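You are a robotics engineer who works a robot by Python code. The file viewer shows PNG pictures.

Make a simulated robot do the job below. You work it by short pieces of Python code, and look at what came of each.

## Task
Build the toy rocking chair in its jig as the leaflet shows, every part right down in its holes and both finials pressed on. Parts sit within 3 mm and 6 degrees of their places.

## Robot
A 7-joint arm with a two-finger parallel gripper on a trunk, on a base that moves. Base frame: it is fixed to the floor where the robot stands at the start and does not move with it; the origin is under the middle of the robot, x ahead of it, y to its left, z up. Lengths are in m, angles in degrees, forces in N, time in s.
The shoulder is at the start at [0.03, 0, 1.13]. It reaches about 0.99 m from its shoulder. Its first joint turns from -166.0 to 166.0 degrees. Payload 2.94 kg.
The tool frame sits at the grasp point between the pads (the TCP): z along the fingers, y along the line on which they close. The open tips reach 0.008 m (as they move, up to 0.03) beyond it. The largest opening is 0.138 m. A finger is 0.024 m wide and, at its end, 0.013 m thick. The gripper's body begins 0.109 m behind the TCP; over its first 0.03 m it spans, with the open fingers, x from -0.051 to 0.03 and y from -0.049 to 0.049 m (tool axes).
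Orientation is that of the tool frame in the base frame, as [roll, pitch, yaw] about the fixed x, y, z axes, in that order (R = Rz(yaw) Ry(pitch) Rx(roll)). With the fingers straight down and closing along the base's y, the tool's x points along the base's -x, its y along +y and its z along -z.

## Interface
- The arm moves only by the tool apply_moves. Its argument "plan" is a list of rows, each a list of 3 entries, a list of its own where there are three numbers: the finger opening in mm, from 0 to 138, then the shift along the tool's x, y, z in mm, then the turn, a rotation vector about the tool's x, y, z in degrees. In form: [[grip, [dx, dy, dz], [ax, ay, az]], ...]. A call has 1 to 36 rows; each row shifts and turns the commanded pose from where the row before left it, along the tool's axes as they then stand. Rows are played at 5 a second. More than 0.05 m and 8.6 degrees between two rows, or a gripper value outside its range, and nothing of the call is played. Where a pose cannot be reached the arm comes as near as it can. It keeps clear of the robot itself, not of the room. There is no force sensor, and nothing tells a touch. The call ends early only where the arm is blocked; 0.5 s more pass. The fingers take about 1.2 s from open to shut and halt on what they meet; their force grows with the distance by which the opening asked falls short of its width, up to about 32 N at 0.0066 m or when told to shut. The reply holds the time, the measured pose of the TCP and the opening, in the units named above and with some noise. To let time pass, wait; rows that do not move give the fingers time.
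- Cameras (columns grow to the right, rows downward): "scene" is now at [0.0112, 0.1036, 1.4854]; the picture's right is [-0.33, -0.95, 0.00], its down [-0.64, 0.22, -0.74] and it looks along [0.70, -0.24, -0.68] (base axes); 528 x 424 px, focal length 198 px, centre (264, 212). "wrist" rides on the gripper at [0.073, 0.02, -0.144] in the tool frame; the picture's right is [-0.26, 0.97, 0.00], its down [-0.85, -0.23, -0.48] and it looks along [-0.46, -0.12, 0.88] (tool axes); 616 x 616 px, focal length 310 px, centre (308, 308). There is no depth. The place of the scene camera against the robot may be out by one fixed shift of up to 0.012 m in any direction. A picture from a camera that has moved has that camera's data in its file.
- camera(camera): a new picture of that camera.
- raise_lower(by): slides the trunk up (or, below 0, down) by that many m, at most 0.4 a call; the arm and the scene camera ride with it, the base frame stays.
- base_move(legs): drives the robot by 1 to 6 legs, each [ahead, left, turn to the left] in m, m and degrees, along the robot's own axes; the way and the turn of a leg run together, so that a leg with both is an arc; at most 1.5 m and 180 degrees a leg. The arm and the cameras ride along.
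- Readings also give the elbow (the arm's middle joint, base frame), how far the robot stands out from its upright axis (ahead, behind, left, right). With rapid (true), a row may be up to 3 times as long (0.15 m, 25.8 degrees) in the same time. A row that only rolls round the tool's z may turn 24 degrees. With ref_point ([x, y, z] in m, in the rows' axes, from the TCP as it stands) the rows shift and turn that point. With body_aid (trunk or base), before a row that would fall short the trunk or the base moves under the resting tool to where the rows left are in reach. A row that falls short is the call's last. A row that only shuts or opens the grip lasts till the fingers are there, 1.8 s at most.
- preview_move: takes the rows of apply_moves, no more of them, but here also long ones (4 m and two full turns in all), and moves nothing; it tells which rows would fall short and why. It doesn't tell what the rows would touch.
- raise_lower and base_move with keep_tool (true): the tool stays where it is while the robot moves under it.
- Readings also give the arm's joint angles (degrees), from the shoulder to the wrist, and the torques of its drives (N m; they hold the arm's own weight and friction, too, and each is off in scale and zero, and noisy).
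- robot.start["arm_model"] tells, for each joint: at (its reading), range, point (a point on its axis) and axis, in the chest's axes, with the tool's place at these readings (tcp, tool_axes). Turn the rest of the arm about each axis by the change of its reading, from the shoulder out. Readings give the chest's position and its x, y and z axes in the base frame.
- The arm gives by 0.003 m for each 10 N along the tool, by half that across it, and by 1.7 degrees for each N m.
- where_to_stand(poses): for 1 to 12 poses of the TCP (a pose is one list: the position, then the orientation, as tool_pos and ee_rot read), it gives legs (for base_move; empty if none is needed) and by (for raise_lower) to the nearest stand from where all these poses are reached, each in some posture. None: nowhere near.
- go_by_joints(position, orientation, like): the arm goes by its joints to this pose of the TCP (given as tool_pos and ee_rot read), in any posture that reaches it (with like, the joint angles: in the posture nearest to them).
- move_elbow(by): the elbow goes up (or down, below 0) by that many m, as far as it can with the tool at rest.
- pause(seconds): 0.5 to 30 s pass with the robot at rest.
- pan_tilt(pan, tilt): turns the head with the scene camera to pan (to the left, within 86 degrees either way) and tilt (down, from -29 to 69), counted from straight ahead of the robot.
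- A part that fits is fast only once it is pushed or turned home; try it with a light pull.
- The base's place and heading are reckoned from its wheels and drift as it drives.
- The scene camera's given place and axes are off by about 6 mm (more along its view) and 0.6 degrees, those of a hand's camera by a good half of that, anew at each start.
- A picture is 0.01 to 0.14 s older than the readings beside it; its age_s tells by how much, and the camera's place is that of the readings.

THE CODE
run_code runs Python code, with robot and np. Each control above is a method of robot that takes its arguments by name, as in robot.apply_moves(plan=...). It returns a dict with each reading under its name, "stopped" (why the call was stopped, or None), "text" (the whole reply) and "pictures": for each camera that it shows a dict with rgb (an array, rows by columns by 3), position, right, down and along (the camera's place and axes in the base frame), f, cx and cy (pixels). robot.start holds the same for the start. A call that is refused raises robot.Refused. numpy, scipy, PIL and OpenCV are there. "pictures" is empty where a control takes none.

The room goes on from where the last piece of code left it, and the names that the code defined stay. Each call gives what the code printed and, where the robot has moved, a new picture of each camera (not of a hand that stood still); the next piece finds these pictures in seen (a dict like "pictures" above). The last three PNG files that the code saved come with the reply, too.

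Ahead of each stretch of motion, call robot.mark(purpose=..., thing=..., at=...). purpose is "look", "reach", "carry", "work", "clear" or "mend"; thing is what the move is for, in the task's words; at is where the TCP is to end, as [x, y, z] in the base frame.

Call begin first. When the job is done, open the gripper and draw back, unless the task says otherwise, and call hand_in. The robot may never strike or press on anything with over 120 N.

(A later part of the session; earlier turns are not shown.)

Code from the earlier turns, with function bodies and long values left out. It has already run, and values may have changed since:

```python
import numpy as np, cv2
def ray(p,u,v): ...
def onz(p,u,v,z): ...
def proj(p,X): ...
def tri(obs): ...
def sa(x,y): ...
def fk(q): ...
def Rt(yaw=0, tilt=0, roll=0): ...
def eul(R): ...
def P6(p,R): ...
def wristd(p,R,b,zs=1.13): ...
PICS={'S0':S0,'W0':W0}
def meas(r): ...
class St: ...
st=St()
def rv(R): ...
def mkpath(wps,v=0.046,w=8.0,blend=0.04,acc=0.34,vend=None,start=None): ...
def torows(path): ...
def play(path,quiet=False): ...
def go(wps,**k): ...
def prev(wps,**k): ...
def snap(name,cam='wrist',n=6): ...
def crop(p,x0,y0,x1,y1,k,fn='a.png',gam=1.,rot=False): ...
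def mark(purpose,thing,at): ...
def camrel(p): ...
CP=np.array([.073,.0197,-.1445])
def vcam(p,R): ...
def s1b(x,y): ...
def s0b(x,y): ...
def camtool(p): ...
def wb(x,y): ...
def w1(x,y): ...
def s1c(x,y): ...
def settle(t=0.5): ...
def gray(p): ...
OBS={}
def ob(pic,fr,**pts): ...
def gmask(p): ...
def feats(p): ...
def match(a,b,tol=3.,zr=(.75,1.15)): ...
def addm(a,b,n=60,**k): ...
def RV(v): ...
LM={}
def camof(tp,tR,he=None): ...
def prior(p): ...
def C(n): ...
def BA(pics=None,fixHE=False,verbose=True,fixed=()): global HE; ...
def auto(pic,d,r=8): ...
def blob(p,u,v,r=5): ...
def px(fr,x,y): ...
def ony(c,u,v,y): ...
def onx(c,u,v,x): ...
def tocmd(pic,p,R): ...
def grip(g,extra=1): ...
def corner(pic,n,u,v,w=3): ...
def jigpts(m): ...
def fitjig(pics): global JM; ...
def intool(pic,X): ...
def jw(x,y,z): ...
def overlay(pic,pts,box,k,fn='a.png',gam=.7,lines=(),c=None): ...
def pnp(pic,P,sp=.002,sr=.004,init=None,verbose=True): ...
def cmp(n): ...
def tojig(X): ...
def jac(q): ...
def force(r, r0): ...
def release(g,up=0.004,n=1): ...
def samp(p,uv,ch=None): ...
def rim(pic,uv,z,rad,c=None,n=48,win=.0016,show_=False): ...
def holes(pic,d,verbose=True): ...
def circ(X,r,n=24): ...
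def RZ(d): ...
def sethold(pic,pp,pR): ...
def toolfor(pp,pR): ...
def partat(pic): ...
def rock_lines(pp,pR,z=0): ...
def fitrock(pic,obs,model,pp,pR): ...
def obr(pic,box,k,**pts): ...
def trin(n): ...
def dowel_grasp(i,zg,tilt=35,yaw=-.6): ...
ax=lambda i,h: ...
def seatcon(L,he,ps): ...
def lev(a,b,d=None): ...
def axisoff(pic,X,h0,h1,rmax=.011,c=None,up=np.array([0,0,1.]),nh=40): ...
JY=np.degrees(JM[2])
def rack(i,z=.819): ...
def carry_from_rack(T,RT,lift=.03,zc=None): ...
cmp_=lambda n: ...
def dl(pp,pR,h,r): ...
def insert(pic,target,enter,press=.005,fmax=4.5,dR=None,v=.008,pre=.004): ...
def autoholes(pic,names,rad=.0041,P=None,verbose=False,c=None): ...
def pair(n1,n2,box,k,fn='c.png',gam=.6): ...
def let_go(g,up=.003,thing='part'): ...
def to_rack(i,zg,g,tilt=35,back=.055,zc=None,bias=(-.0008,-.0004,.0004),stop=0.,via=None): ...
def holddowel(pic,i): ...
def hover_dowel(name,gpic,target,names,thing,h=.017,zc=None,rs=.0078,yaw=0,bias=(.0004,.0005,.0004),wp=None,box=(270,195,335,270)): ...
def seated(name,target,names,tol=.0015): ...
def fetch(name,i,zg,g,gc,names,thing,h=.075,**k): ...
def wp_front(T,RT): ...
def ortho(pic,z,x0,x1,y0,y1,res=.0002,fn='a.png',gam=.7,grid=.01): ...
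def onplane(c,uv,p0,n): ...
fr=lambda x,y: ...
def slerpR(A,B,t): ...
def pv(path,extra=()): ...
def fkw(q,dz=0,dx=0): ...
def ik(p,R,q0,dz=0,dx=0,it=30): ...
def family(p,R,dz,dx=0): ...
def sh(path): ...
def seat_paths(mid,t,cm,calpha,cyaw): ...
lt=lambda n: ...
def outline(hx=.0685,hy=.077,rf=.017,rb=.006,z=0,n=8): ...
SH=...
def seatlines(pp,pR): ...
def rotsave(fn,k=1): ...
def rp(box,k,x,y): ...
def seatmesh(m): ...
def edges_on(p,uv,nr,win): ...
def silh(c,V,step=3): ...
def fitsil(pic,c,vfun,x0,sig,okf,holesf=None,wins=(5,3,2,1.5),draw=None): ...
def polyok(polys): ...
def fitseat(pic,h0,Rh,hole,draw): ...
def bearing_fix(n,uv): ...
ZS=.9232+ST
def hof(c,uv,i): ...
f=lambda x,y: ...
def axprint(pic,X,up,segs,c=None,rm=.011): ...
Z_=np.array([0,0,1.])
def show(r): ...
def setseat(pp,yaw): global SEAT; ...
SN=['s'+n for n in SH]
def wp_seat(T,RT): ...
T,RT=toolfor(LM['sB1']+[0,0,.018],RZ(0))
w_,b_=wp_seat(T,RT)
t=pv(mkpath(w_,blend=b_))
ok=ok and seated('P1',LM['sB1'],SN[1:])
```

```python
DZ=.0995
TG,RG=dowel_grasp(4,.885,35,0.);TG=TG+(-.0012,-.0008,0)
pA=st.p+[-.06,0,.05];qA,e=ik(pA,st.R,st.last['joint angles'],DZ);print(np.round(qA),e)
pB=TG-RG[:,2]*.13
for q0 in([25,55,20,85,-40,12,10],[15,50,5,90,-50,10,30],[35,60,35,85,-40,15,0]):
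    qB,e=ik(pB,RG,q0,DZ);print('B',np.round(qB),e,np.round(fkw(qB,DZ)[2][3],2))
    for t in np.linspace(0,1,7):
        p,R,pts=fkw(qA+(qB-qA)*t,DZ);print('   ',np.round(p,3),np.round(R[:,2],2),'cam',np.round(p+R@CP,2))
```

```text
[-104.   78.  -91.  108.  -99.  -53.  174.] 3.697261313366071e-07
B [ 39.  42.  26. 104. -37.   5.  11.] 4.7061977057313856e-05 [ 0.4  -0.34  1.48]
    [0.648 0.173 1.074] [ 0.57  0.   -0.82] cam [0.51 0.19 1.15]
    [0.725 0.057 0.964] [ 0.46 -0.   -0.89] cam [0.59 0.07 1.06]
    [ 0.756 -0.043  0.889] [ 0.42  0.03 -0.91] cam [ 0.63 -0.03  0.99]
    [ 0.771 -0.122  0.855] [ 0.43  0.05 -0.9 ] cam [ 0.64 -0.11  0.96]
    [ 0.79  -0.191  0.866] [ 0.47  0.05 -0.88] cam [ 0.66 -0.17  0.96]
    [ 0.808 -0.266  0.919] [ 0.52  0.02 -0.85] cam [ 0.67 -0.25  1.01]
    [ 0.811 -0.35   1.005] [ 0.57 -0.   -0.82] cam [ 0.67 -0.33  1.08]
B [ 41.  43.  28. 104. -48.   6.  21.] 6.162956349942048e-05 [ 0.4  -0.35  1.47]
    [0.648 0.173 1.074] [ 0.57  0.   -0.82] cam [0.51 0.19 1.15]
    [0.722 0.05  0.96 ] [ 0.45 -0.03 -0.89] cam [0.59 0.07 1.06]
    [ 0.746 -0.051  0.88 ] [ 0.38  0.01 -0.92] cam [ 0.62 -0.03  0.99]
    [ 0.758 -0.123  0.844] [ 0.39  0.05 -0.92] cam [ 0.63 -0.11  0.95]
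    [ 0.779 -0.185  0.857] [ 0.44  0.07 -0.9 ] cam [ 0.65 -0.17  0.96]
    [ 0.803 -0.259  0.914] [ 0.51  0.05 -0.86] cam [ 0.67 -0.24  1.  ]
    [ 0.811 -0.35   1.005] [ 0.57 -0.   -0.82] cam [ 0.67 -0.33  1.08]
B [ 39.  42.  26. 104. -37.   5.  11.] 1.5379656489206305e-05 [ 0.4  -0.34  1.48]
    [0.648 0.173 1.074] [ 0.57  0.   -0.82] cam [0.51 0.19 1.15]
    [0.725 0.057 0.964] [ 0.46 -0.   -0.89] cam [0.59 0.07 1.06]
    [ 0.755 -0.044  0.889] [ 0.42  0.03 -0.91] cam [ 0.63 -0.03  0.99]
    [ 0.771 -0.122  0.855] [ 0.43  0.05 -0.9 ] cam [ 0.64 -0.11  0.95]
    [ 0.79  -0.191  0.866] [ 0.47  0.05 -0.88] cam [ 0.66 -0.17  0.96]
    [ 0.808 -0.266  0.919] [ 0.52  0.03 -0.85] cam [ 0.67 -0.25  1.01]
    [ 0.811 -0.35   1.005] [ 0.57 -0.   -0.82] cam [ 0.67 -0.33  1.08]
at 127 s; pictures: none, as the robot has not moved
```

```python
def track(q,path,W=np.ones(7)):
    out=[]
    for p,R,g in path:
        q,e=ik(p,R,q,DZ);out.append(q)
    return out
def swivel(q,p,R,sgn=1,n=400):
    out=[];pn=None
    for i in range(n):
        J=jac(q).T;nv=np.linalg.svd(J)[2][-1]
        if pn is None: nv*=np.sign(fkw(q+nv,DZ)[2][3][2]-fkw(q,DZ)[2][3][2])*sgn
        elif nv@pn<0: nv=-nv
        pn=nv;q,_=ik(p,R,q+nv*1.,DZ);out.append((q,fkw(q,DZ)[2][3]))
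        if len(out)>2 and (out[-1][1][2]-out[-2][1][2])*sgn<0: break
    return out
for M,tl in(((.72,-.2,1.05),35),((.72,-.2,1.05),50),((.78,-.3,1.03),50),((.70,-.25,1.05),45)):
    RM=Rt(0,tl);path=mkpath([(st.p+[-.05,0,.03],None,20,.03),(M,RM,20)],blend=.02)
    q=track(np.array(st.last['joint angles']),path)[-1];sw=swivel(q,np.array(M),RM)
    print(M,tl,np.round(q),np.round(sw[0][1],2))
    for q_,el in sw[len(sw)//3::max(1,len(sw)//3)]+sw[-1:]: print('    ',np.round(q_),np.round(el,2))
    print('   at rack',np.round(track(sw[-1][0],mkpath([(TG-RG[:,2]*.075,RG,19),(TG,RG,19)],start=(np.array(M),RM,20)))[-1]))
```

```text
(0.72, -0.2, 1.05) 35 [-61.  69. -86. 128. -70. -63. 102.] [0.39 0.09 1.36]
     [-50.  38. -63. 128. -76. -31.  89.] [ 0.37 -0.03  1.5 ]
     [-23.  23. -29. 128. -70. -12.  73.] [ 0.36 -0.13  1.55]
     [ -3.  21.  -6. 128. -43.  -5.  42.] [ 0.35 -0.18  1.55]
     [ -3.  21.  -6. 128. -43.  -5.  42.] [ 0.35 -0.18  1.55]
   at rack [ 34.  63.  25.  84. -65.   7.  35.]
(0.72, -0.2, 1.05) 50 [-64.  81. -85. 138. -42. -71.  93.] [0.38 0.12 1.28]
     [-54.  46. -65. 138. -38. -47.  61.] [0.38 0.02 1.47]
     [-30.  28. -35. 138. -21. -35.  28.] [ 0.37 -0.11  1.53]
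     [  3.  24.   0. 138.  -4. -31.   2.] [ 0.37 -0.19  1.55]
     [  3.  24.   1. 138.  -4. -31.   1.] [ 0.37 -0.19  1.55]
   at rack [ 29.  61.  19.  84. -35.   4.   9.]
(0.78, -0.3, 1.03) 50 [-43.  83. -82. 123. -40. -76.  88.] [0.48 0.03 1.27]
     [-32.  54. -60. 123. -46. -54.  63.] [ 0.46 -0.05  1.43]
     [-10.  38. -31. 123. -41. -38.  39.] [ 0.43 -0.16  1.5 ]
     [ 16.  33.  -1. 123. -29. -28.  15.] [ 0.41 -0.25  1.51]
   at rack [ 31.  62.  22.  84. -53.   6.  25.]
(0.7, -0.25, 1.05) 45 [-55.  75. -86. 137. -51. -74.  87.] [0.42 0.08 1.32]
     [-46.  42. -66. 137. -51. -47.  62.] [ 0.39 -0.03  1.49]
     [-21.  25. -36. 137. -39. -31.  37.] [ 0.36 -0.14  1.54]
     [  9.  21.  -3. 137. -23. -24.  13.] [ 0.35 -0.21  1.55]
     [  9.  21.  -2. 137. -22. -24.  13.] [ 0.35 -0.21  1.55]
   at rack [ 31.  62.  21.  84. -49.   5.  21.]
at 127 s; pictures: none, as the robot has not moved
```

```python
let_go(20,thing='post')
M=np.array([.74,-.24,1.05]);RM=Rt(0,45)
wp=[(st.p+[-.05,0,.03],None,20,.025),((.665,.02,1.07),None,20),(M,RM,19)]
path=mkpath(wp,blend=[.015,.06]);t=pv(path);print(t)
if 'every' in t[1]:
    mark('reach','post',TG)
    play(path)
    r=robot.move_elbow(by=.3);st.last=r;show(r)
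    wp=[(TG-RG[:,2]*.075,RG,19),(TG,RG,19,.02)];path=mkpath(wp,blend=.025);print(pv(path))
```

```text
(13, 'every row is in reach')
t 130.9 pos [ 0.742  -0.2395  1.0484] err [ 2.   0.5 -1.6] [-0.14  0.1   0.36] gap 0.0196 stop None q [-55, 82, -88, 130, -50, -75, 96] elbow [0.43 0.09 1.28]
t 133.7 pos [ 0.7418 -0.239   1.0481] err [ 1.8  1.  -1.9] [-0.14 -0.1   0.06] gap 0.0196 stop None q [-3, 25, -13, 130, -26, -23, 22] elbow [ 0.38 -0.18  1.54]
(9, 'every row is in reach')
at 134 s; pictures: scene, wrist
```

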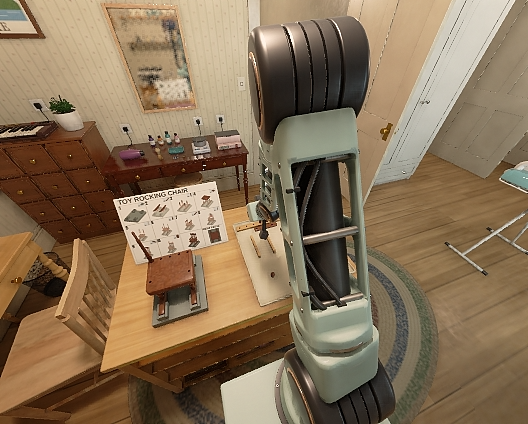

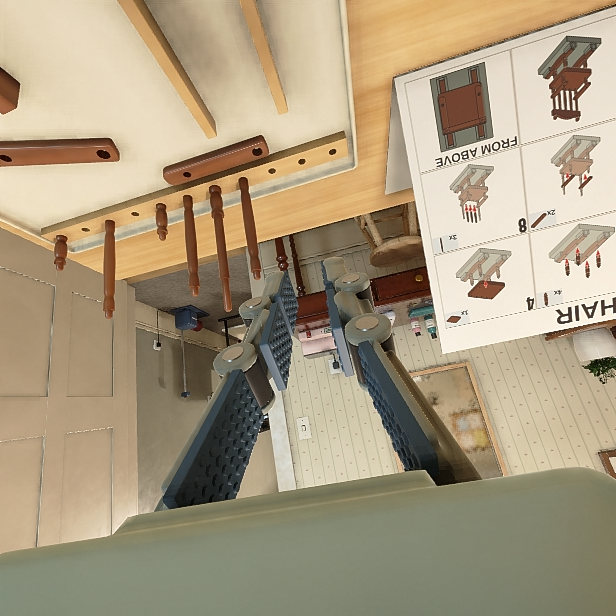

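```python
r=play(path+[(TG,RG,0)]*2)
snap('G8');autoholes('G8',['rk1','rk2','rk7','arm2sm','arm2big']);pnp('G8',LM,sp=.001,sr=.002)
holddowel('G8',4);st.hold[0][1]=-.0002
axprint('G8',rack(4),Z_,[(.0,.008),(.012,.028),(.032,.04),(.127,.14),(.14,.152)])
overlay('G8',[rack(j) for j in range(11)],(220,150,400,480),2,'a.png',.7,lines=[[rack(4),rack(4,.819+.162)]])
```

```text
t 136.8 pos [ 0.8865 -0.3483  0.8981] err [ 0.8  1.7 -0.8] [0.25 0.1  0.07] gap 0.0113 stop None q [32, 62, 24, 84, -61, 6, 32] elbow [ 0.48 -0.35  1.37]
G8 ['rk1', 'rk2', 'rk7', 'arm2sm', 'arm2big']
G8 pose [ 0.8867 -0.3486  0.8986] -cmd [ 1.06  1.36 -0.35] [0.28 0.03 0.14] sd [0.2 0.2 0.2 1.6 2.1 1.4] rms 0.15 []
raw [37.5073 -0.9792 70.8678] [-0.5732  0.0049 -0.8194]
G8 [(4, 40, 0.41, 7.39), (20, 40, 0.48, 7.36), (36, 40, 0.41, 7.29), (134, 40, 1.03, 3.78), (146, 40, 1.03, 3.85)] n [ 0.13  0.99 -0.  ]
at 137 s; pictures: scene, wrist, a.png
```

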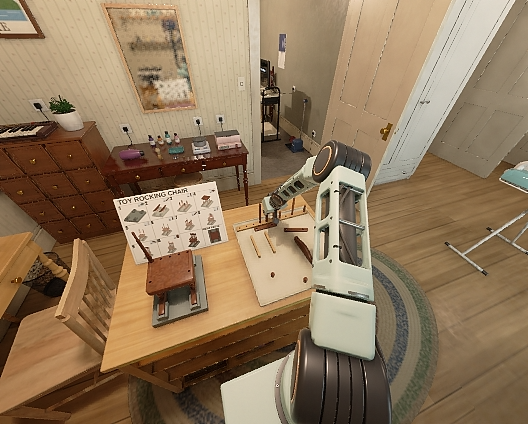

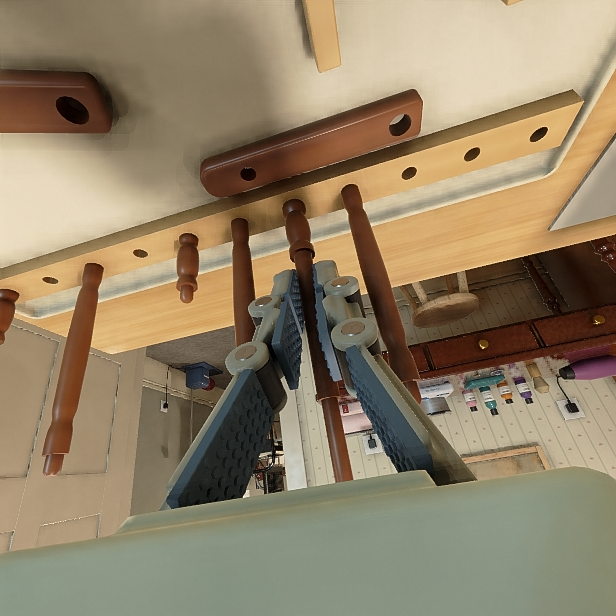

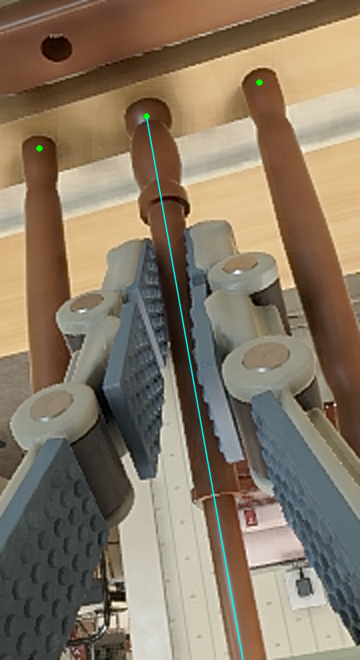

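```python
st.hold[0][1]=-.0004
hover_dowel('P2','G8',LM['sB5'],['sB2','sB3','sB4','sB5','sFR','sFL'],'post',h=.018,rs=.0074,wp=wp_seat,bias=(0.0003,0,.0005),box=(260,165,330,245))
pp,pR=partat('P2');axprint('P2',pp,pR[:,2],[(.003,.008),(.012,.028),(.032,.04),(.127,.14)])
axprint('P2',LM['sB1'],Z_,[(.012,.028),(.05,.08),(.09,.12)])
```

```text
t 140.5 pos [0.7067 0.044  1.0442] err [-0.9 -0.4 -0.9] [ 0.   -0.13  0.  ] gap 0.0113 stop None q [-58, 31, -30, 118, -38, 7, 72] elbow [ 0.32 -0.02  1.52]
P2 ['sB2', 'sB3', 'sB4', 'sB5', 'sFR']
P2 pose [0.7077 0.043  1.0435] -cmd [ 0.15 -1.37 -1.54] [ 0.3   0.01 -0.03] sd [0.2 0.2 0.3 1.9 2.  1.5] rms 0.08 []
part - target [ 0.44 -0.96 16.96] [ 0.2984  0.0052 -0.0334]
P2 [(6, 40, -1.13, 7.8), (20, 40, 0.27, 7.42), (36, 40, 0.62, 7.56), (134, 40, 0.82, 3.78)] n [0.14 0.99 0.01]
P2 [(20, 40, 0.41, 7.42), (65, 40, 0.21, 5.09), (105, 27, -1.72, 7.01)] n [-0.59  0.81  0.  ]
at 141 s; pictures: scene, wrist, b.png, c.png
```

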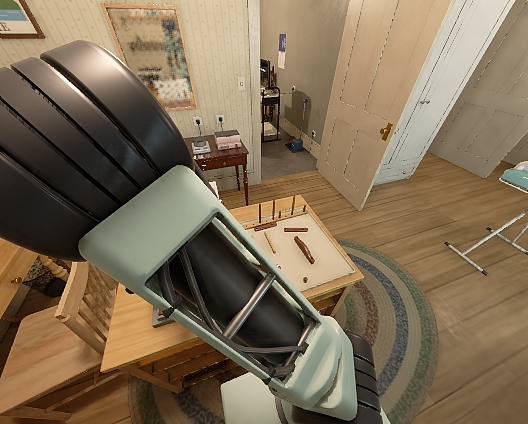

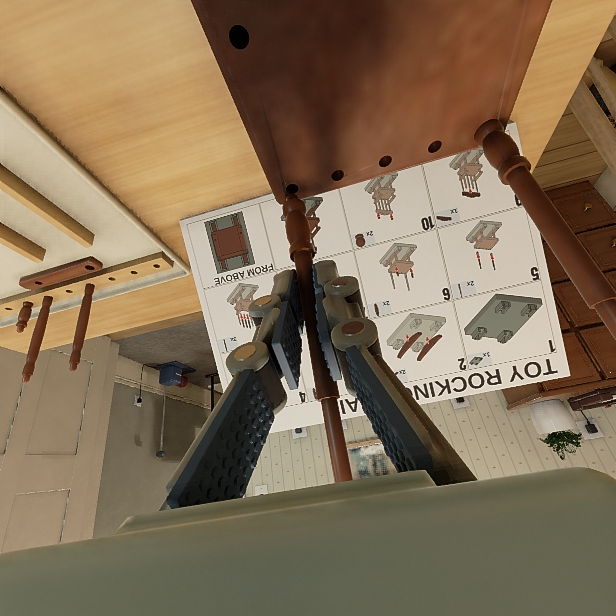

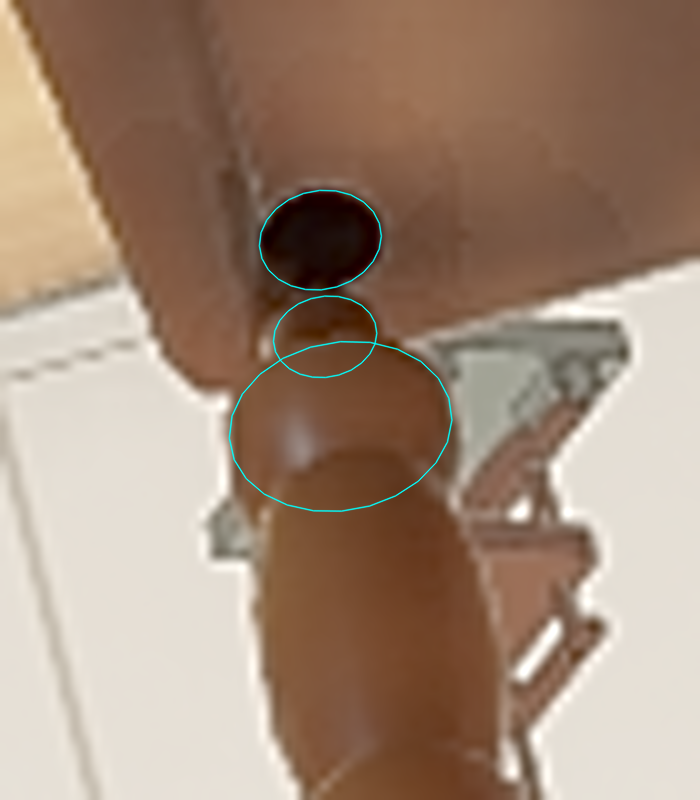

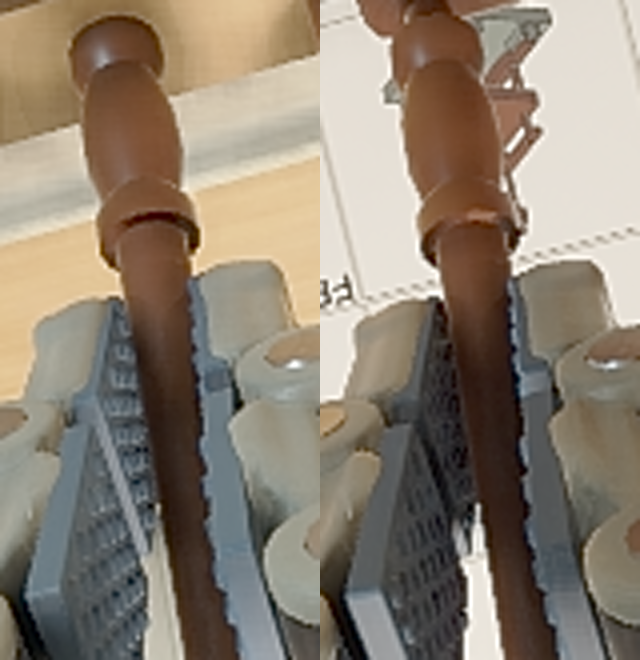

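```python
st.hold[0][1]=-.00025
def fetch(name,i,zg,g,gc,names,thing,h,back=(-.05,0,.03),via=None,bias=(-.0012,-.0011,0.0003),tilt=35):
    TG,RG=dowel_grasp(i,zg,tilt,0.);TG=TG+bias;pre=TG-RG[:,2]*.075;p1=st.p+back
    mid=via if via is not None else (.70,p1[1]+(pre[1]-p1[1])*.55,max(p1[2]-.01,1.02))
    path=mkpath([(p1,None,None,.025),(mid,RG,g),(pre,RG,g),(TG,RG,g,.02)],blend=[.015,.08,.025]);t=pv(path)
    if 'every' not in t[1]: print(t);return False
    mark('reach',thing,TG)
    r=play(path+[(TG,RG,gc)]*2)
    snap(name);autoholes(name,names);pnp(name,LM,sp=.001,sr=.002)
    holddowel(name,i);st.hold[0][1]=-.0002
    overlay(name,[rack(j) for j in range(11)],(230,170,390,400),3,'a.png',.7,lines=[[rack(i),rack(i,.819+h)]]);return True
if insert('P2',LM['sB5'],.004) and seated('P3',LM['sB5'],['sB2','sB3','sB4','sFR']):
    pair('P2','P3',(265,175,335,290),4)
    let_go(20,thing='post')
    fetch('G9',6,.819+.026,21,3,['rk4','rk7','rk9','arm2sm','arm1big','arm1sm'],'arm stump',.049)
```

```text
offset [ -0.44   0.81 -16.96]
in [-0.1  0.   1.1] [0.7053, 0.0458, 1.0313]
t 143.0 pos [0.7063 0.0461 1.0255] err [-0.9  0.9  2.4] [ 0.25 -0.33  0.17] gap 0.0113 stop None q [-60, 34, -33, 118, -37, 4, 73] elbow [0.32 0.   1.51]
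seated [ 0.4 -0.3  8.9] short of home mm -1.4
P3 ['sB2', 'sB3', 'sB4', 'sFR']
after seating, part - target [-0.    0.57 -0.14]
t 149.0 pos [ 0.8865 -0.4251  0.8566] err [-0.2  1.3 -2.6] [ 0.16 -0.1   0.51] gap 0.0136 stop None q [4, 74, -34, 74, -80, -35, 87] elbow [ 0.54 -0.23  1.3 ]
G9 ['rk4', 'rk7', 'rk9', 'arm2sm', 'arm1big']
G9 pose [ 0.8878 -0.425   0.8578] -cmd [ 1.09  1.34 -1.44] [ 0.08 -0.22  0.34] sd [0.1 0.1 0.2 1.5 2.3 1. ] rms 0.16 []
raw [14.3172 -0.3516 37.3725] [-0.5767  0.0014 -0.817 ]
at 149 s; pictures: scene, wrist, c.png, a.png
```

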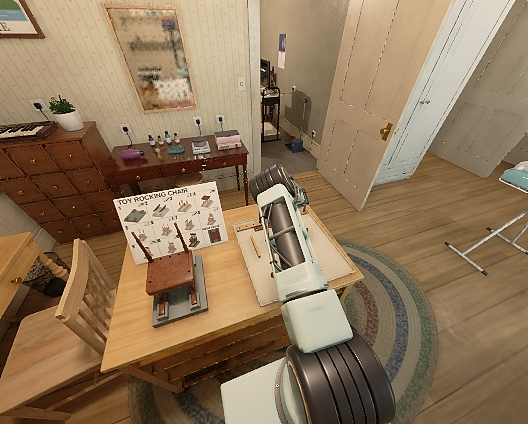

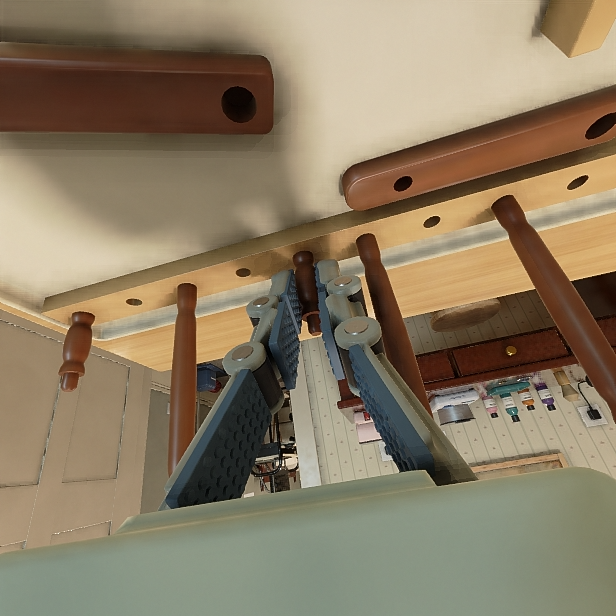

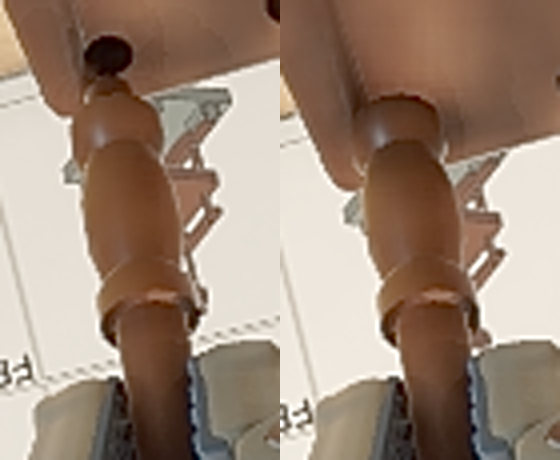

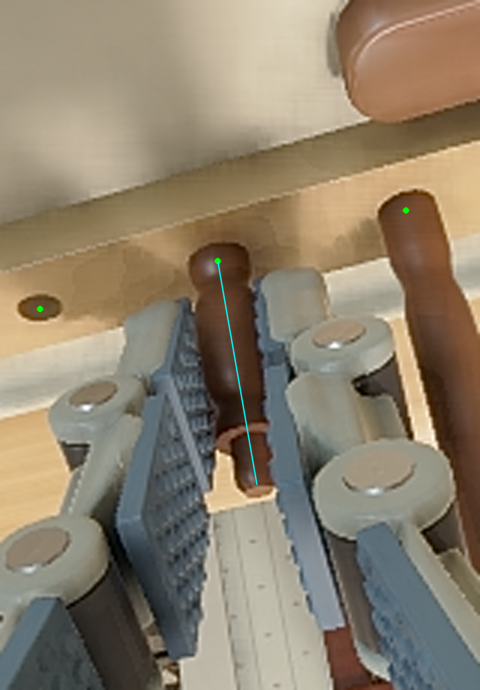

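```python
def wp_stump(T,RT):
    p=st.p;zc=T[2]+.03
    return [(p+[0,0,.042],None,None,.018),((.79,p[1]+.04,p[2]+.12),RT,None),((T[0]+.012,min(T[1]-.1,-.06),zc),RT,None),((T[0],T[1]-.02,zc),RT,None),(T,RT,None,.02)],[.012,.07,.06,.025]
T,RT=toolfor(LM['sFL']+[0,0,.018],RZ(0));w_,b_=wp_stump(T,RT);t=pv(mkpath(w_,blend=b_),[(T-[0,0,.024],RT,3),(T+[-.04,0,.03],RT,3)]);print(t)
if 'every' in t[1]:
    hover_dowel('U0','G9',LM['sFL'],['sFL','sFR','sB3','sB4'],'arm stump',h=.018,rs=.0062,wp=wp_stump,bias=(0.0,0,.001),box=(270,210,340,290))
```

```text
(20, 'every row is in reach')
t 153.5 pos [0.619  0.1722 1.0018] err [-1.8 -0.3 -3. ] [ 0.33 -0.18  0.43] gap 0.0136 stop None q [-86, 43, -41, 114, -13, 11, 70] elbow [0.24 0.08 1.47]
U0 ['sFL', '-sFR', 'sB3', 'sB4']
U0 pose [0.6191 0.171  1.0021] -cmd [-1.74 -1.56 -2.74] [ 0.4  -0.07  0.39] sd [0.6 0.2 0.5 1.9 2.2 1.8] rms 0.56 [('sB3', [0.5, -1.2])]
part - target [-1.69 -1.22 16.28] [ 0.4038 -0.0743  0.3916]
at 154 s; pictures: scene, wrist, b.png, c.png
```

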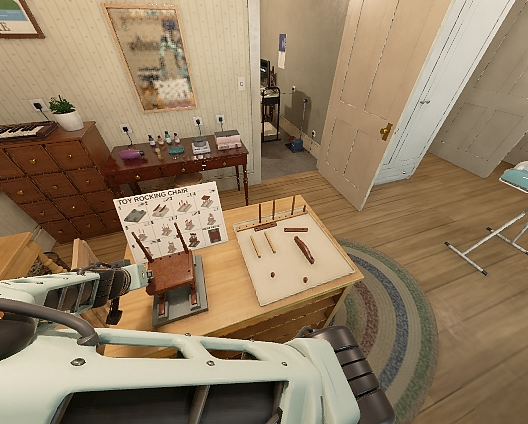

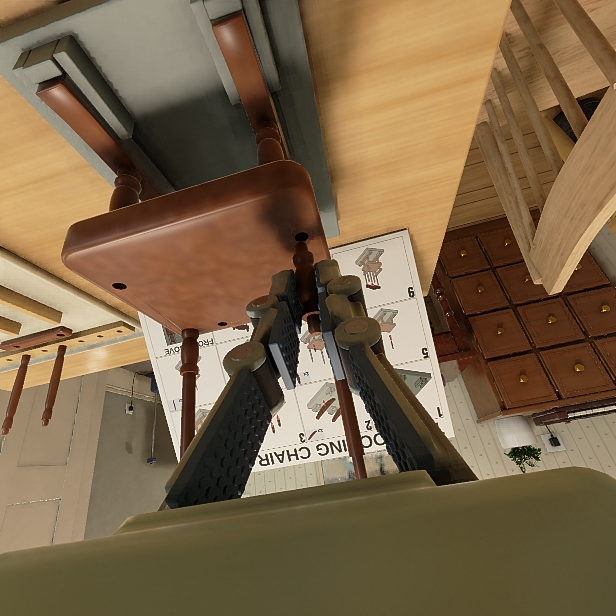

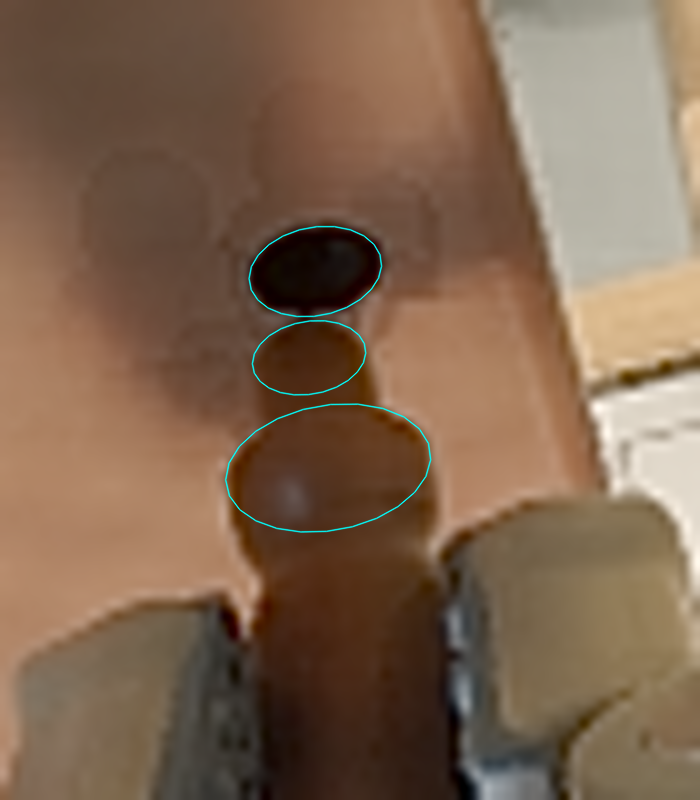

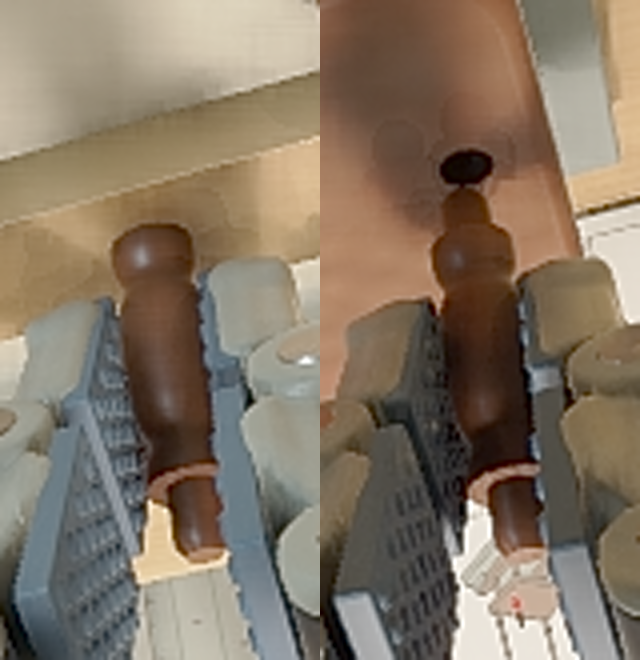

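```python
OBS.pop(('U0','sB3'));OBS[('U0','sFR')]=blob(PICS['U0'],119.5,286.5,r=10);OBS[('U0','sB4')]=blob(PICS['U0'],222,324,r=7);print(OBS[('U0','sFR')],OBS[('U0','sB4')])
pnp('U0',LM,sp=.001,sr=.002)
if insert('U0',LM['sFL'],.004):
    snap('U1');c=C('U1');OBS[('U1','sFR')]=blob(PICS['U1'],*proj(c,LM['sFR']),r=11);OBS[('U1','sB4')]=blob(PICS['U1'],*proj(c,LM['sB4']),r=7)
    pnp('U1',LM,sp=.001,sr=.002);pp,pR=partat('U1');print((pp-LM['sFL'])*1e3)
    pair('U0','U1',(270,215,340,340),4)
    if abs(pp[2]-ZS)<.0015:
        let_go(22,thing='arm stump')
        fetch('Ga',10,.819+.027,22,3,['rk6','rk7','rk9'],'arm stump',.049,back=(-.03,0,.05),via=(.66,-.25,1.02))
```

```text
(np.float64(119.47898636870539), np.float64(286.1364187043461)) (np.float64(222.46260205822685), np.float64(324.0631026108676))
U0 pose [0.6192 0.1709 1.002 ] -cmd [-1.58 -1.62 -2.76] [ 0.37 -0.11  0.38] sd [0.4 0.2 0.3 1.7 1.9 1.7] rms 0.11 []
offset [  1.51   1.3  -16.26]
in [-0.  -0.2  0. ] [0.6204, 0.1737, 0.9905]
t 155.8 pos [0.6195 0.1744 0.9852] err [-2.8  0.6  1.7] [ 0.33 -0.38  0.43] gap 0.0136 stop None q [-86, 46, -41, 113, -12, 9, 71] elbow [0.24 0.09 1.46]
seated [-0.3 -0.6  6.1] short of home mm -0.4
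U1 pose [0.6202 0.1729 0.9853] -cmd [-2.07 -0.91  1.76] [ 0.39 -0.24  0.37] sd [0.6 0.6 0.5 2.  2.  1.9] rms 0.15 []
[-0.4049  0.7201 -0.4595]
t 163.0 pos [ 0.8899 -0.5769  0.858 ] err [ 1.1  1.7 -2.2] [0.16 0.1  0.21] gap 0.0137 stop None q [20, 87, -44, 43, -90, -48, 104] elbow [ 0.52 -0.34  1.22]
Ga ['-rk6', 'rk7', 'rk9']
Ga pose [ 0.8903 -0.5778  0.8597] -cmd [ 1.54  0.79 -0.48] [0.19 0.18 0.2 ] sd [0.5 0.2 0.4 1.8 2.  1.9] rms 0.06 []
raw [15.5448  0.1426 38.8231] [-0.571   0.0032 -0.8209]
at 163 s; pictures: scene, wrist, c.png, a.png
```

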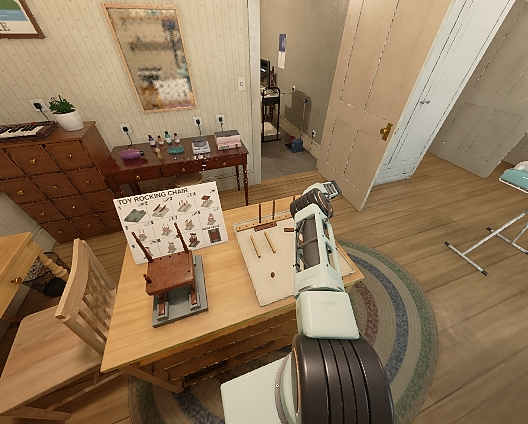

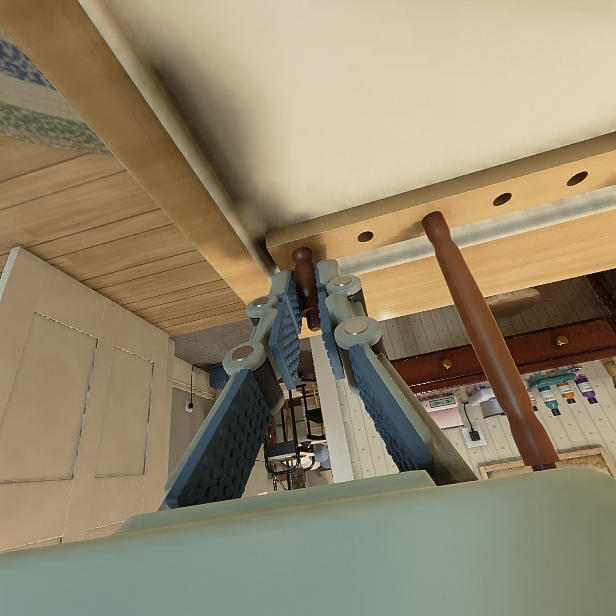

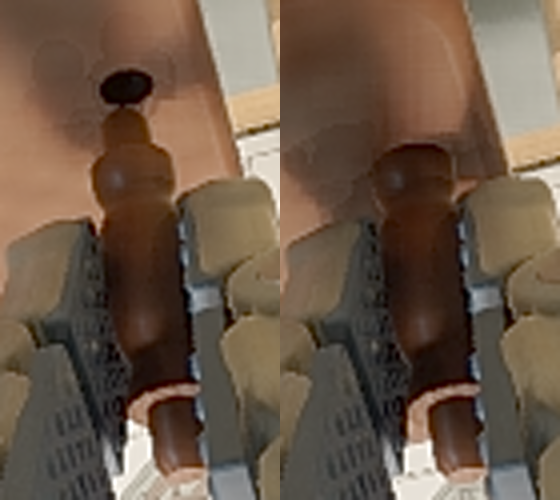

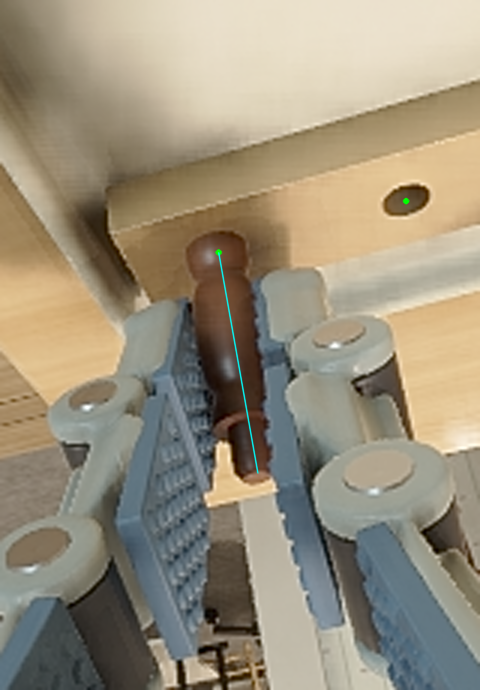

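```python
T,RT=toolfor(LM['sFR']+[0,0,.018],RZ(0));w_,b_=wp_stump(T,RT);t=pv(mkpath(w_,blend=b_),[(T-[0,0,.024],RT,3),(T+[-.03,0,.04],RT,3)]);print(t)
if 'every' in t[1]:
    hover_dowel('U2','Ga',LM['sFR'],['sFR','sB2'],'arm stump',h=.018,rs=.0062,wp=wp_stump,bias=(0.0012,0.001,.002),box=(270,210,340,290))
```

```text
(21, 'every row is in reach')
t 167.7 pos [0.6203 0.047  1.0058] err [-1.7  1.5 -1.9] [ 0.16 -0.08  0.21] gap 0.0137 stop None q [-82, 36, -47, 131, -22, -4, 68] elbow [0.25 0.04 1.51]
U2 ['sFR', 'sB2']
U2 pose [0.6202 0.0451 1.0059] -cmd [-1.8  -0.45 -1.86] [ 0.18 -0.03  0.12] sd [0.7 0.2 0.6 2.1 1.9 2.1] rms 0.17 []
part - target [-0.58  0.69 18.15] [ 0.1798 -0.025   0.116 ]
at 168 s; pictures: scene, wrist, b.png, c.png
```

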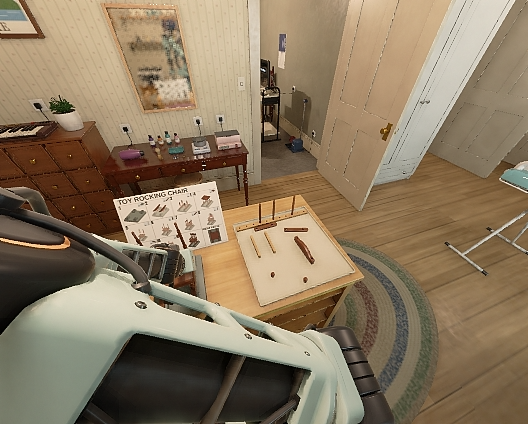

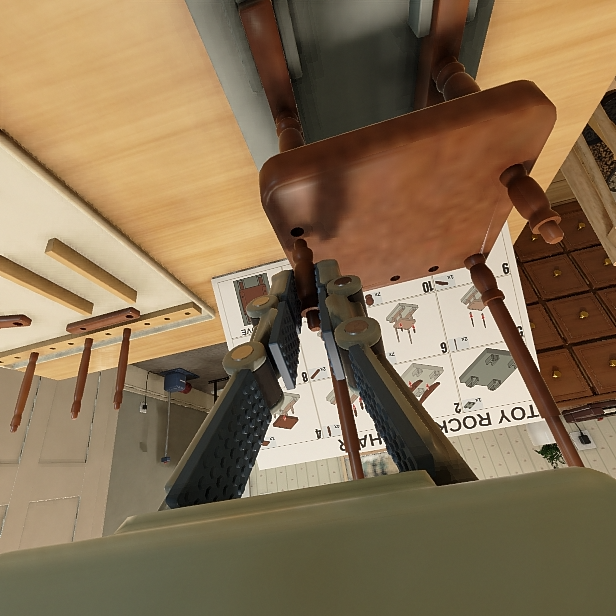

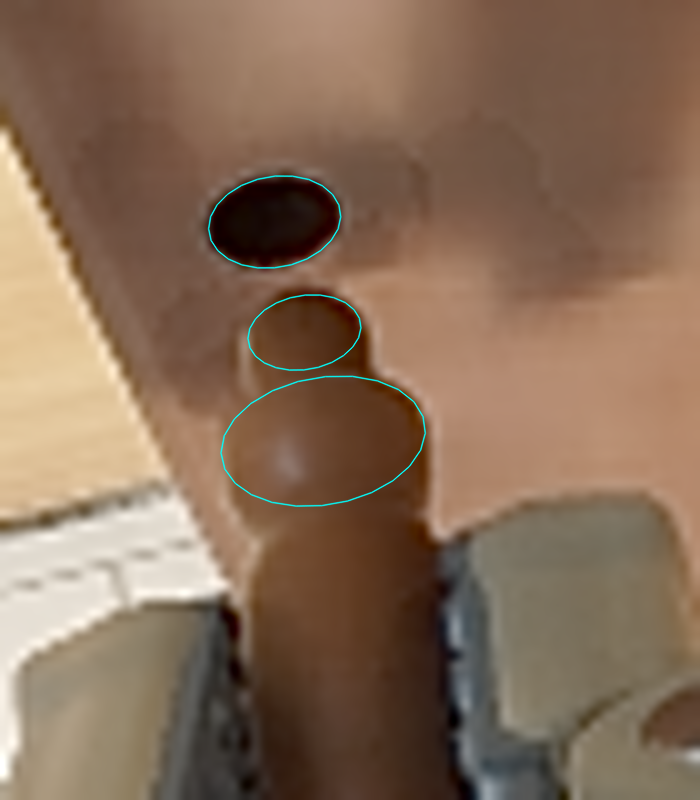

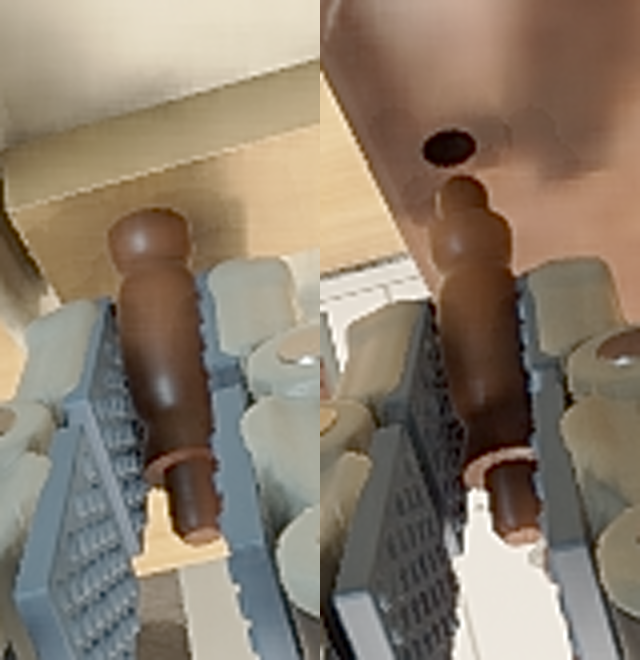

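```python
ok=insert('U2',LM['sFR'],.004)
snap('U3');c=C('U3')
for n in('sB2','sB3'): OBS[('U3',n)]=blob(PICS['U3'],*proj(c,LM[n]),r=7)
pnp('U3',LM,sp=.001,sr=.002);pp,pR=partat('U3');print((pp-LM['sFR'])*1e3)
pair('U2','U3',(270,215,340,340),3)
ortho('G8',.8175,.835,.915,-.41,-.255,res=.00015,fn='a.png')
ortho('G5',.8175,.755,.835,-.55,-.40,res=.00015,fn='b.png')
```

```text
offset [  0.58  -0.69 -18.15]
in [ 1.8  1.3 -1.9] [0.6202, 0.0438, 0.9924]
t 170.0 pos [0.621  0.045  0.9875] err [-1.6  0.2  2.9] [ 0.49 -0.28  0.44] gap 0.0137 stop None q [-81, 39, -46, 131, -20, -7, 69] elbow [0.26 0.05 1.49]
seated [0.7 0.4 8.8] short of home mm -0.5
U3 pose [0.6207 0.0426 0.9872] -cmd [-1.83 -2.22  2.56] [ 0.47 -0.27  0.32] sd [0.9 0.4 0.5 2.  2.  2. ] rms 0.06 []
[ 0.1409 -1.5267 -0.5418]
at 170 s; pictures: scene, wrist, c.png, a.png, b.png
```

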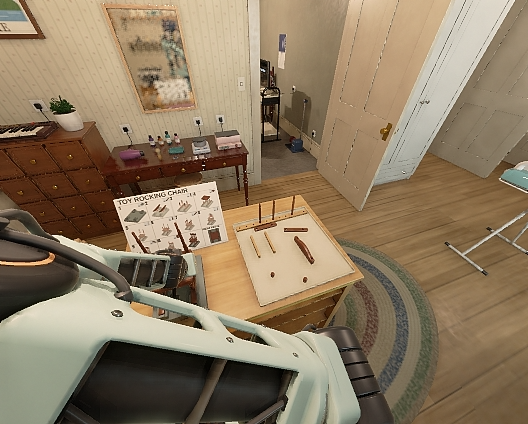

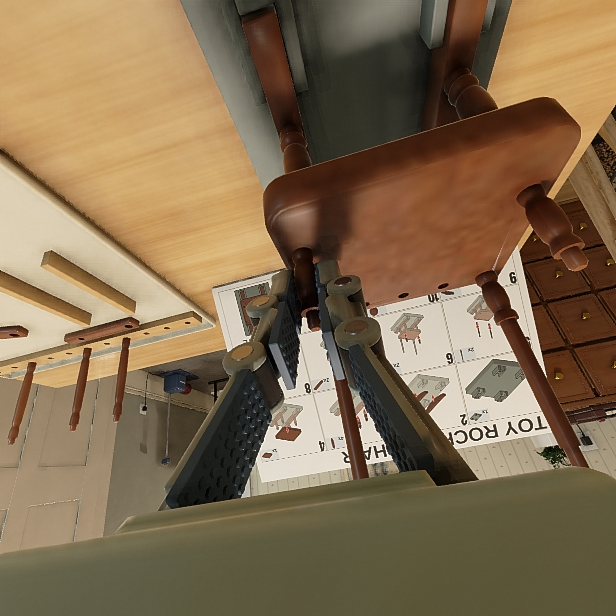

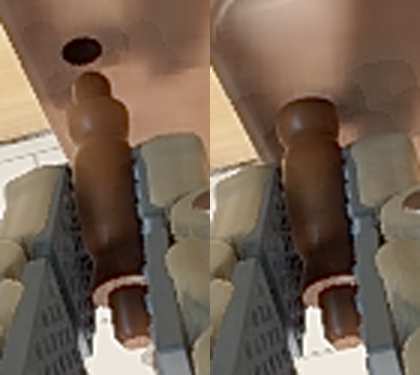

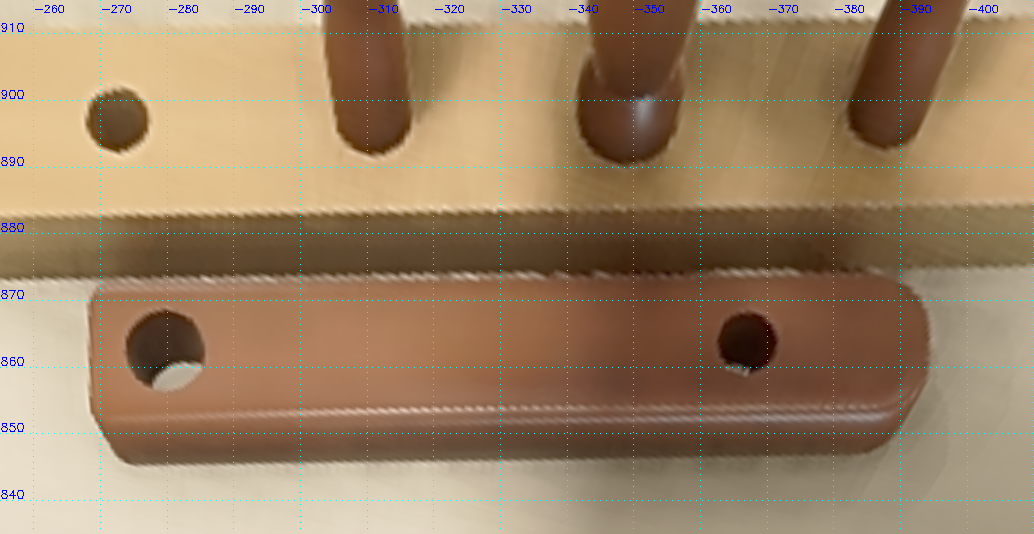

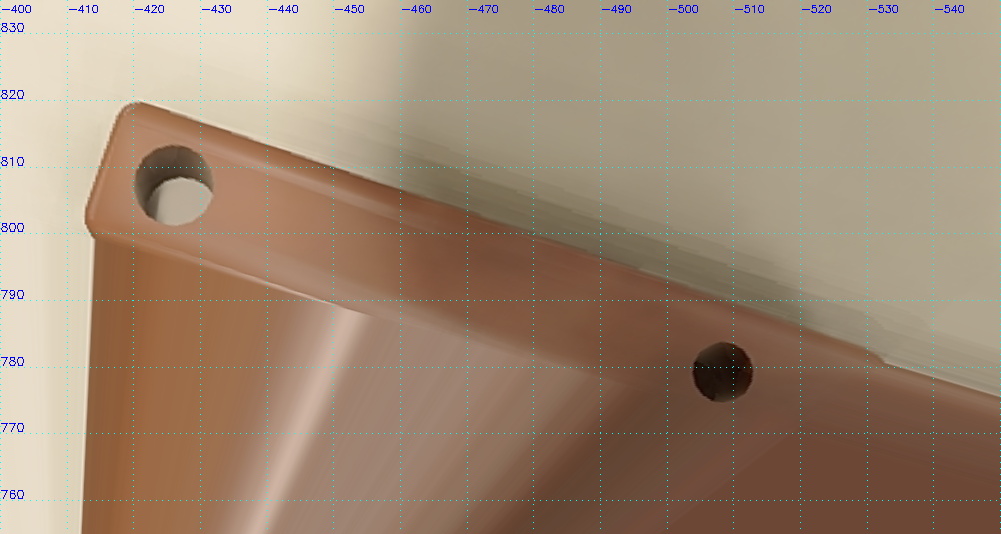

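```python
def yawof(d): return np.degrees(np.arctan2(d[1],d[0]))
A1Y=yawof(LM['arm1big']-LM['arm1sm']);print(A1Y)
RG=Rt(A1Y,0);TG=LM['arm1big']+RZ(A1Y)@[-.038,0,0];TG[2]=.8085+.0297
let_go(22,thing='arm stump')
p1=st.p+[-.03,0,.05]
wp=[(p1,None,22,.025),((.70,-.22,1.02),slerpR(st.R,RG,.5),30),(TG+[-.003,.005,.10],RG,36),(TG+[-.001,-.001,.035],RG,36,.025)]
path=mkpath(wp,blend=[.015,.08,.04]);t=pv(path,[(TG,RG,36)]);print(t)
if 'every' in t[1]:
    mark('reach','arm',TG)
    play(path);settle();snap('A0');autoholes('A0',['arm1sm','arm1big','rk7','rk6','rk4','rk2','arm2sm','arm2big']);pnp('A0',LM,sp=.001,sr=.002)
```

```text
71.14863000406676
(18, 'every row is in reach')
t 175.7 pos [ 0.7931 -0.4625  0.8704] err [-1.   0.4 -2.8] [ 0.06 -0.13  0.35] gap 0.0362 stop None q [42, 79, 45, 52, -50, 64, -76] elbow [ 0.47 -0.41  1.27]
A0 ['-arm1sm', 'arm1big', '-rk7', '-rk6', 'rk4', 'rk2', '-arm2sm', '-arm2big']
A0 pose [ 0.7939 -0.4632  0.872 ] -cmd [-0.13 -0.27 -1.21] [-0.05 -0.19  0.18] sd [0.3 0.4 0.6 1.9 1.9 1.4] rms 0.16 []
at 176 s; pictures: scene, wrist
```

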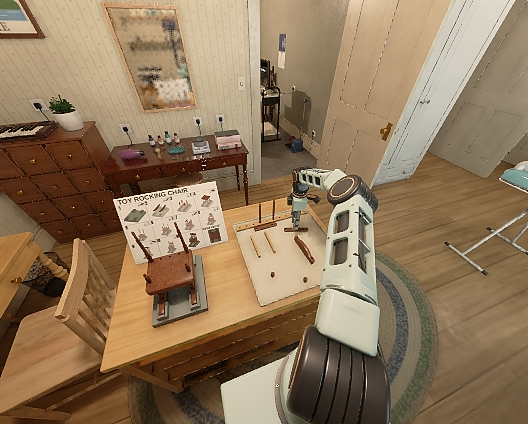

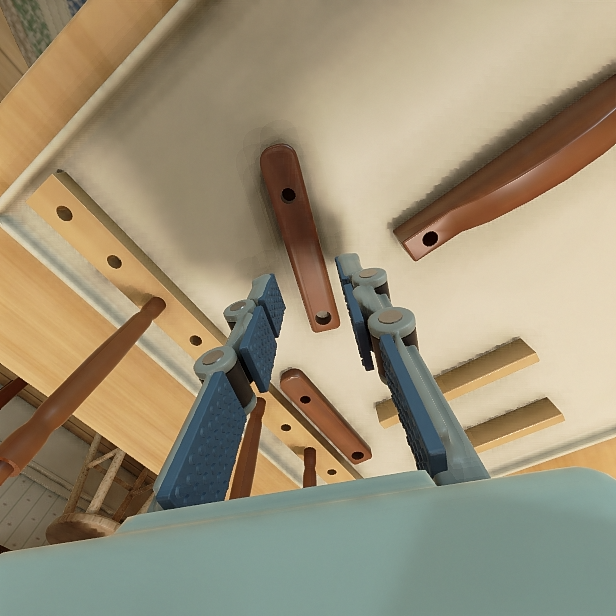

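```python
def radof(n): return .0058 if n.endswith('big') else .0044 if n.endswith('sm') or n.startswith('rk') or n.startswith('crest') else .0041
def autoholes(pic,names,P=None,verbose=False,c=None):
    P=P or LM;c=c or C(pic);got=[]
    for n in names:
        u,v=proj(c,P[n]);r_=radof(n)
        if not(7<u<609 and 7<v<609) or (P[n]-c['position'])@c['along']<.03: continue
        try:
            q,rr,e=rim(pic,(u,v),P[n][2],r_,c=c,win=.003);q,rr,e=rim(pic,q,P[n][2],r_,c=c)
        except Exception: continue
        if e<.17 and abs(rr-r_)<.00055: OBS[(pic,n)]=tuple(q);got.append(n)
        else: OBS.pop((pic,n),None);got.append('-'+n)
        if verbose: print(n,np.round(q-(u,v),1),'r',round(rr*1e3,2),'e',round(e,2),end=' | ')
    print(pic,got)
autoholes('A0',['arm1sm','arm1big','rk10','rk9','rk7','rk4','rk2','arm2sm','arm2big','crestB'],verbose=True);pnp('A0',LM,sp=.001,sr=.002)
T,RT=tocmd('A0',TG,RG);print((T-st.p)*1e3)
r0=st.last
r=play(mkpath([(T,RT,32)],v=.012)+[(T,RT,10)]*2);print(force(r,r0))
snap('A1');autoholes('A1',['rk10','rk9','rk7','rk4','rk2','arm2sm','arm2big','crestB']);pnp('A1',LM,sp=.001,sr=.002)
c=C('A1');holes('A1',dict(hs=(*proj(c,LM['arm1sm']),.8175,.0044),hb=(*proj(c,LM['arm1big']),.8175,.0058)))
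hs,hb=onz(c,*OBS[('A1','hs')],.8175),onz(c,*OBS[('A1','hb')],.8175);print(hs-LM['arm1sm'],hb-LM['arm1big'],intool('A1',hs),intool('A1',hb))
overlay('A1',[],(250,170,370,380),5,'a.png',.6,lines=[circ(hs,.0044),circ(hb,.0058)])
```

```text
arm1sm [ 0.4 -1.7] r 3.86 e 0.06 | arm1big [-0.   0.1] r 5.74 e 0.06 | rk10 [ 1.1 -0.6] r 4.51 e 0.07 | rk9 [ 0.7 -0.6] r 4.56 e 0.11 | rk7 [ 0.4 -0.3] r 4.35 e 0.14 | rk4 [ 0.  -0.3] r 4.29 e 0.12 | rk2 [-0.1  0.1] r 4.02 e 0.09 | arm2sm [0.  0.1] r 4.04 e 0.1 | arm2big [0.3 0.6] r 5.54 e 0.16 | crestB [ 0.3 -0.1] r 4.18 e 0.07 | A0 ['arm1sm', 'arm1big', 'rk10', 'rk9', 'rk7', 'rk4', 'rk2', 'arm2sm', 'arm2big', 'crestB']
A0 pose [ 0.7941 -0.463   0.8722] -cmd [ 0.03 -0.11 -1.  ] [-0.23 -0.24  0.22] sd [0.1 0.2 0.2 1.3 1.9 0.8] rms 0.35 [('arm1sm', [0.0, 1.4])]
[  0.973    1.1082 -34.0026]
t 178.3 pos [ 0.7944 -0.4618  0.8379] err [-0.6 -0.  -1.3] [-0.13  0.04  0.47] gap 0.022 stop None q [41, 83, 44, 49, -50, 63, -77] elbow [ 0.48 -0.4   1.25]
[ 0.2  0.3 -0.3]
A1 ['rk10', 'rk9', 'rk7', 'rk4', 'rk2', 'arm2sm', 'arm2big', 'crestB']
A1 pose [ 0.7949 -0.4623  0.8389] -cmd [-0.11 -0.53 -0.31] [-0.02 -0.01  0.43] sd [0.1 0.1 0.2 1.7 1.9 1. ] rms 0.64 [('rk2', [-0.3, 1.2]), ('arm2sm', [-0.1, -1.1]), ('arm2big', [1.8, 0.5])]
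hs [282.7 203.5] r 4.5 e 0.06 | hb [325.5 343.1] r 5.86 e 0.06 | 
[ 0.0003 -0.0006 -0.    ] [ 0.0001  0.0005 -0.    ] [ 0.0491 -0.0004  0.0213] [-0.0389 -0.0001  0.0215]
at 178 s; pictures: scene, wrist, a.png
```

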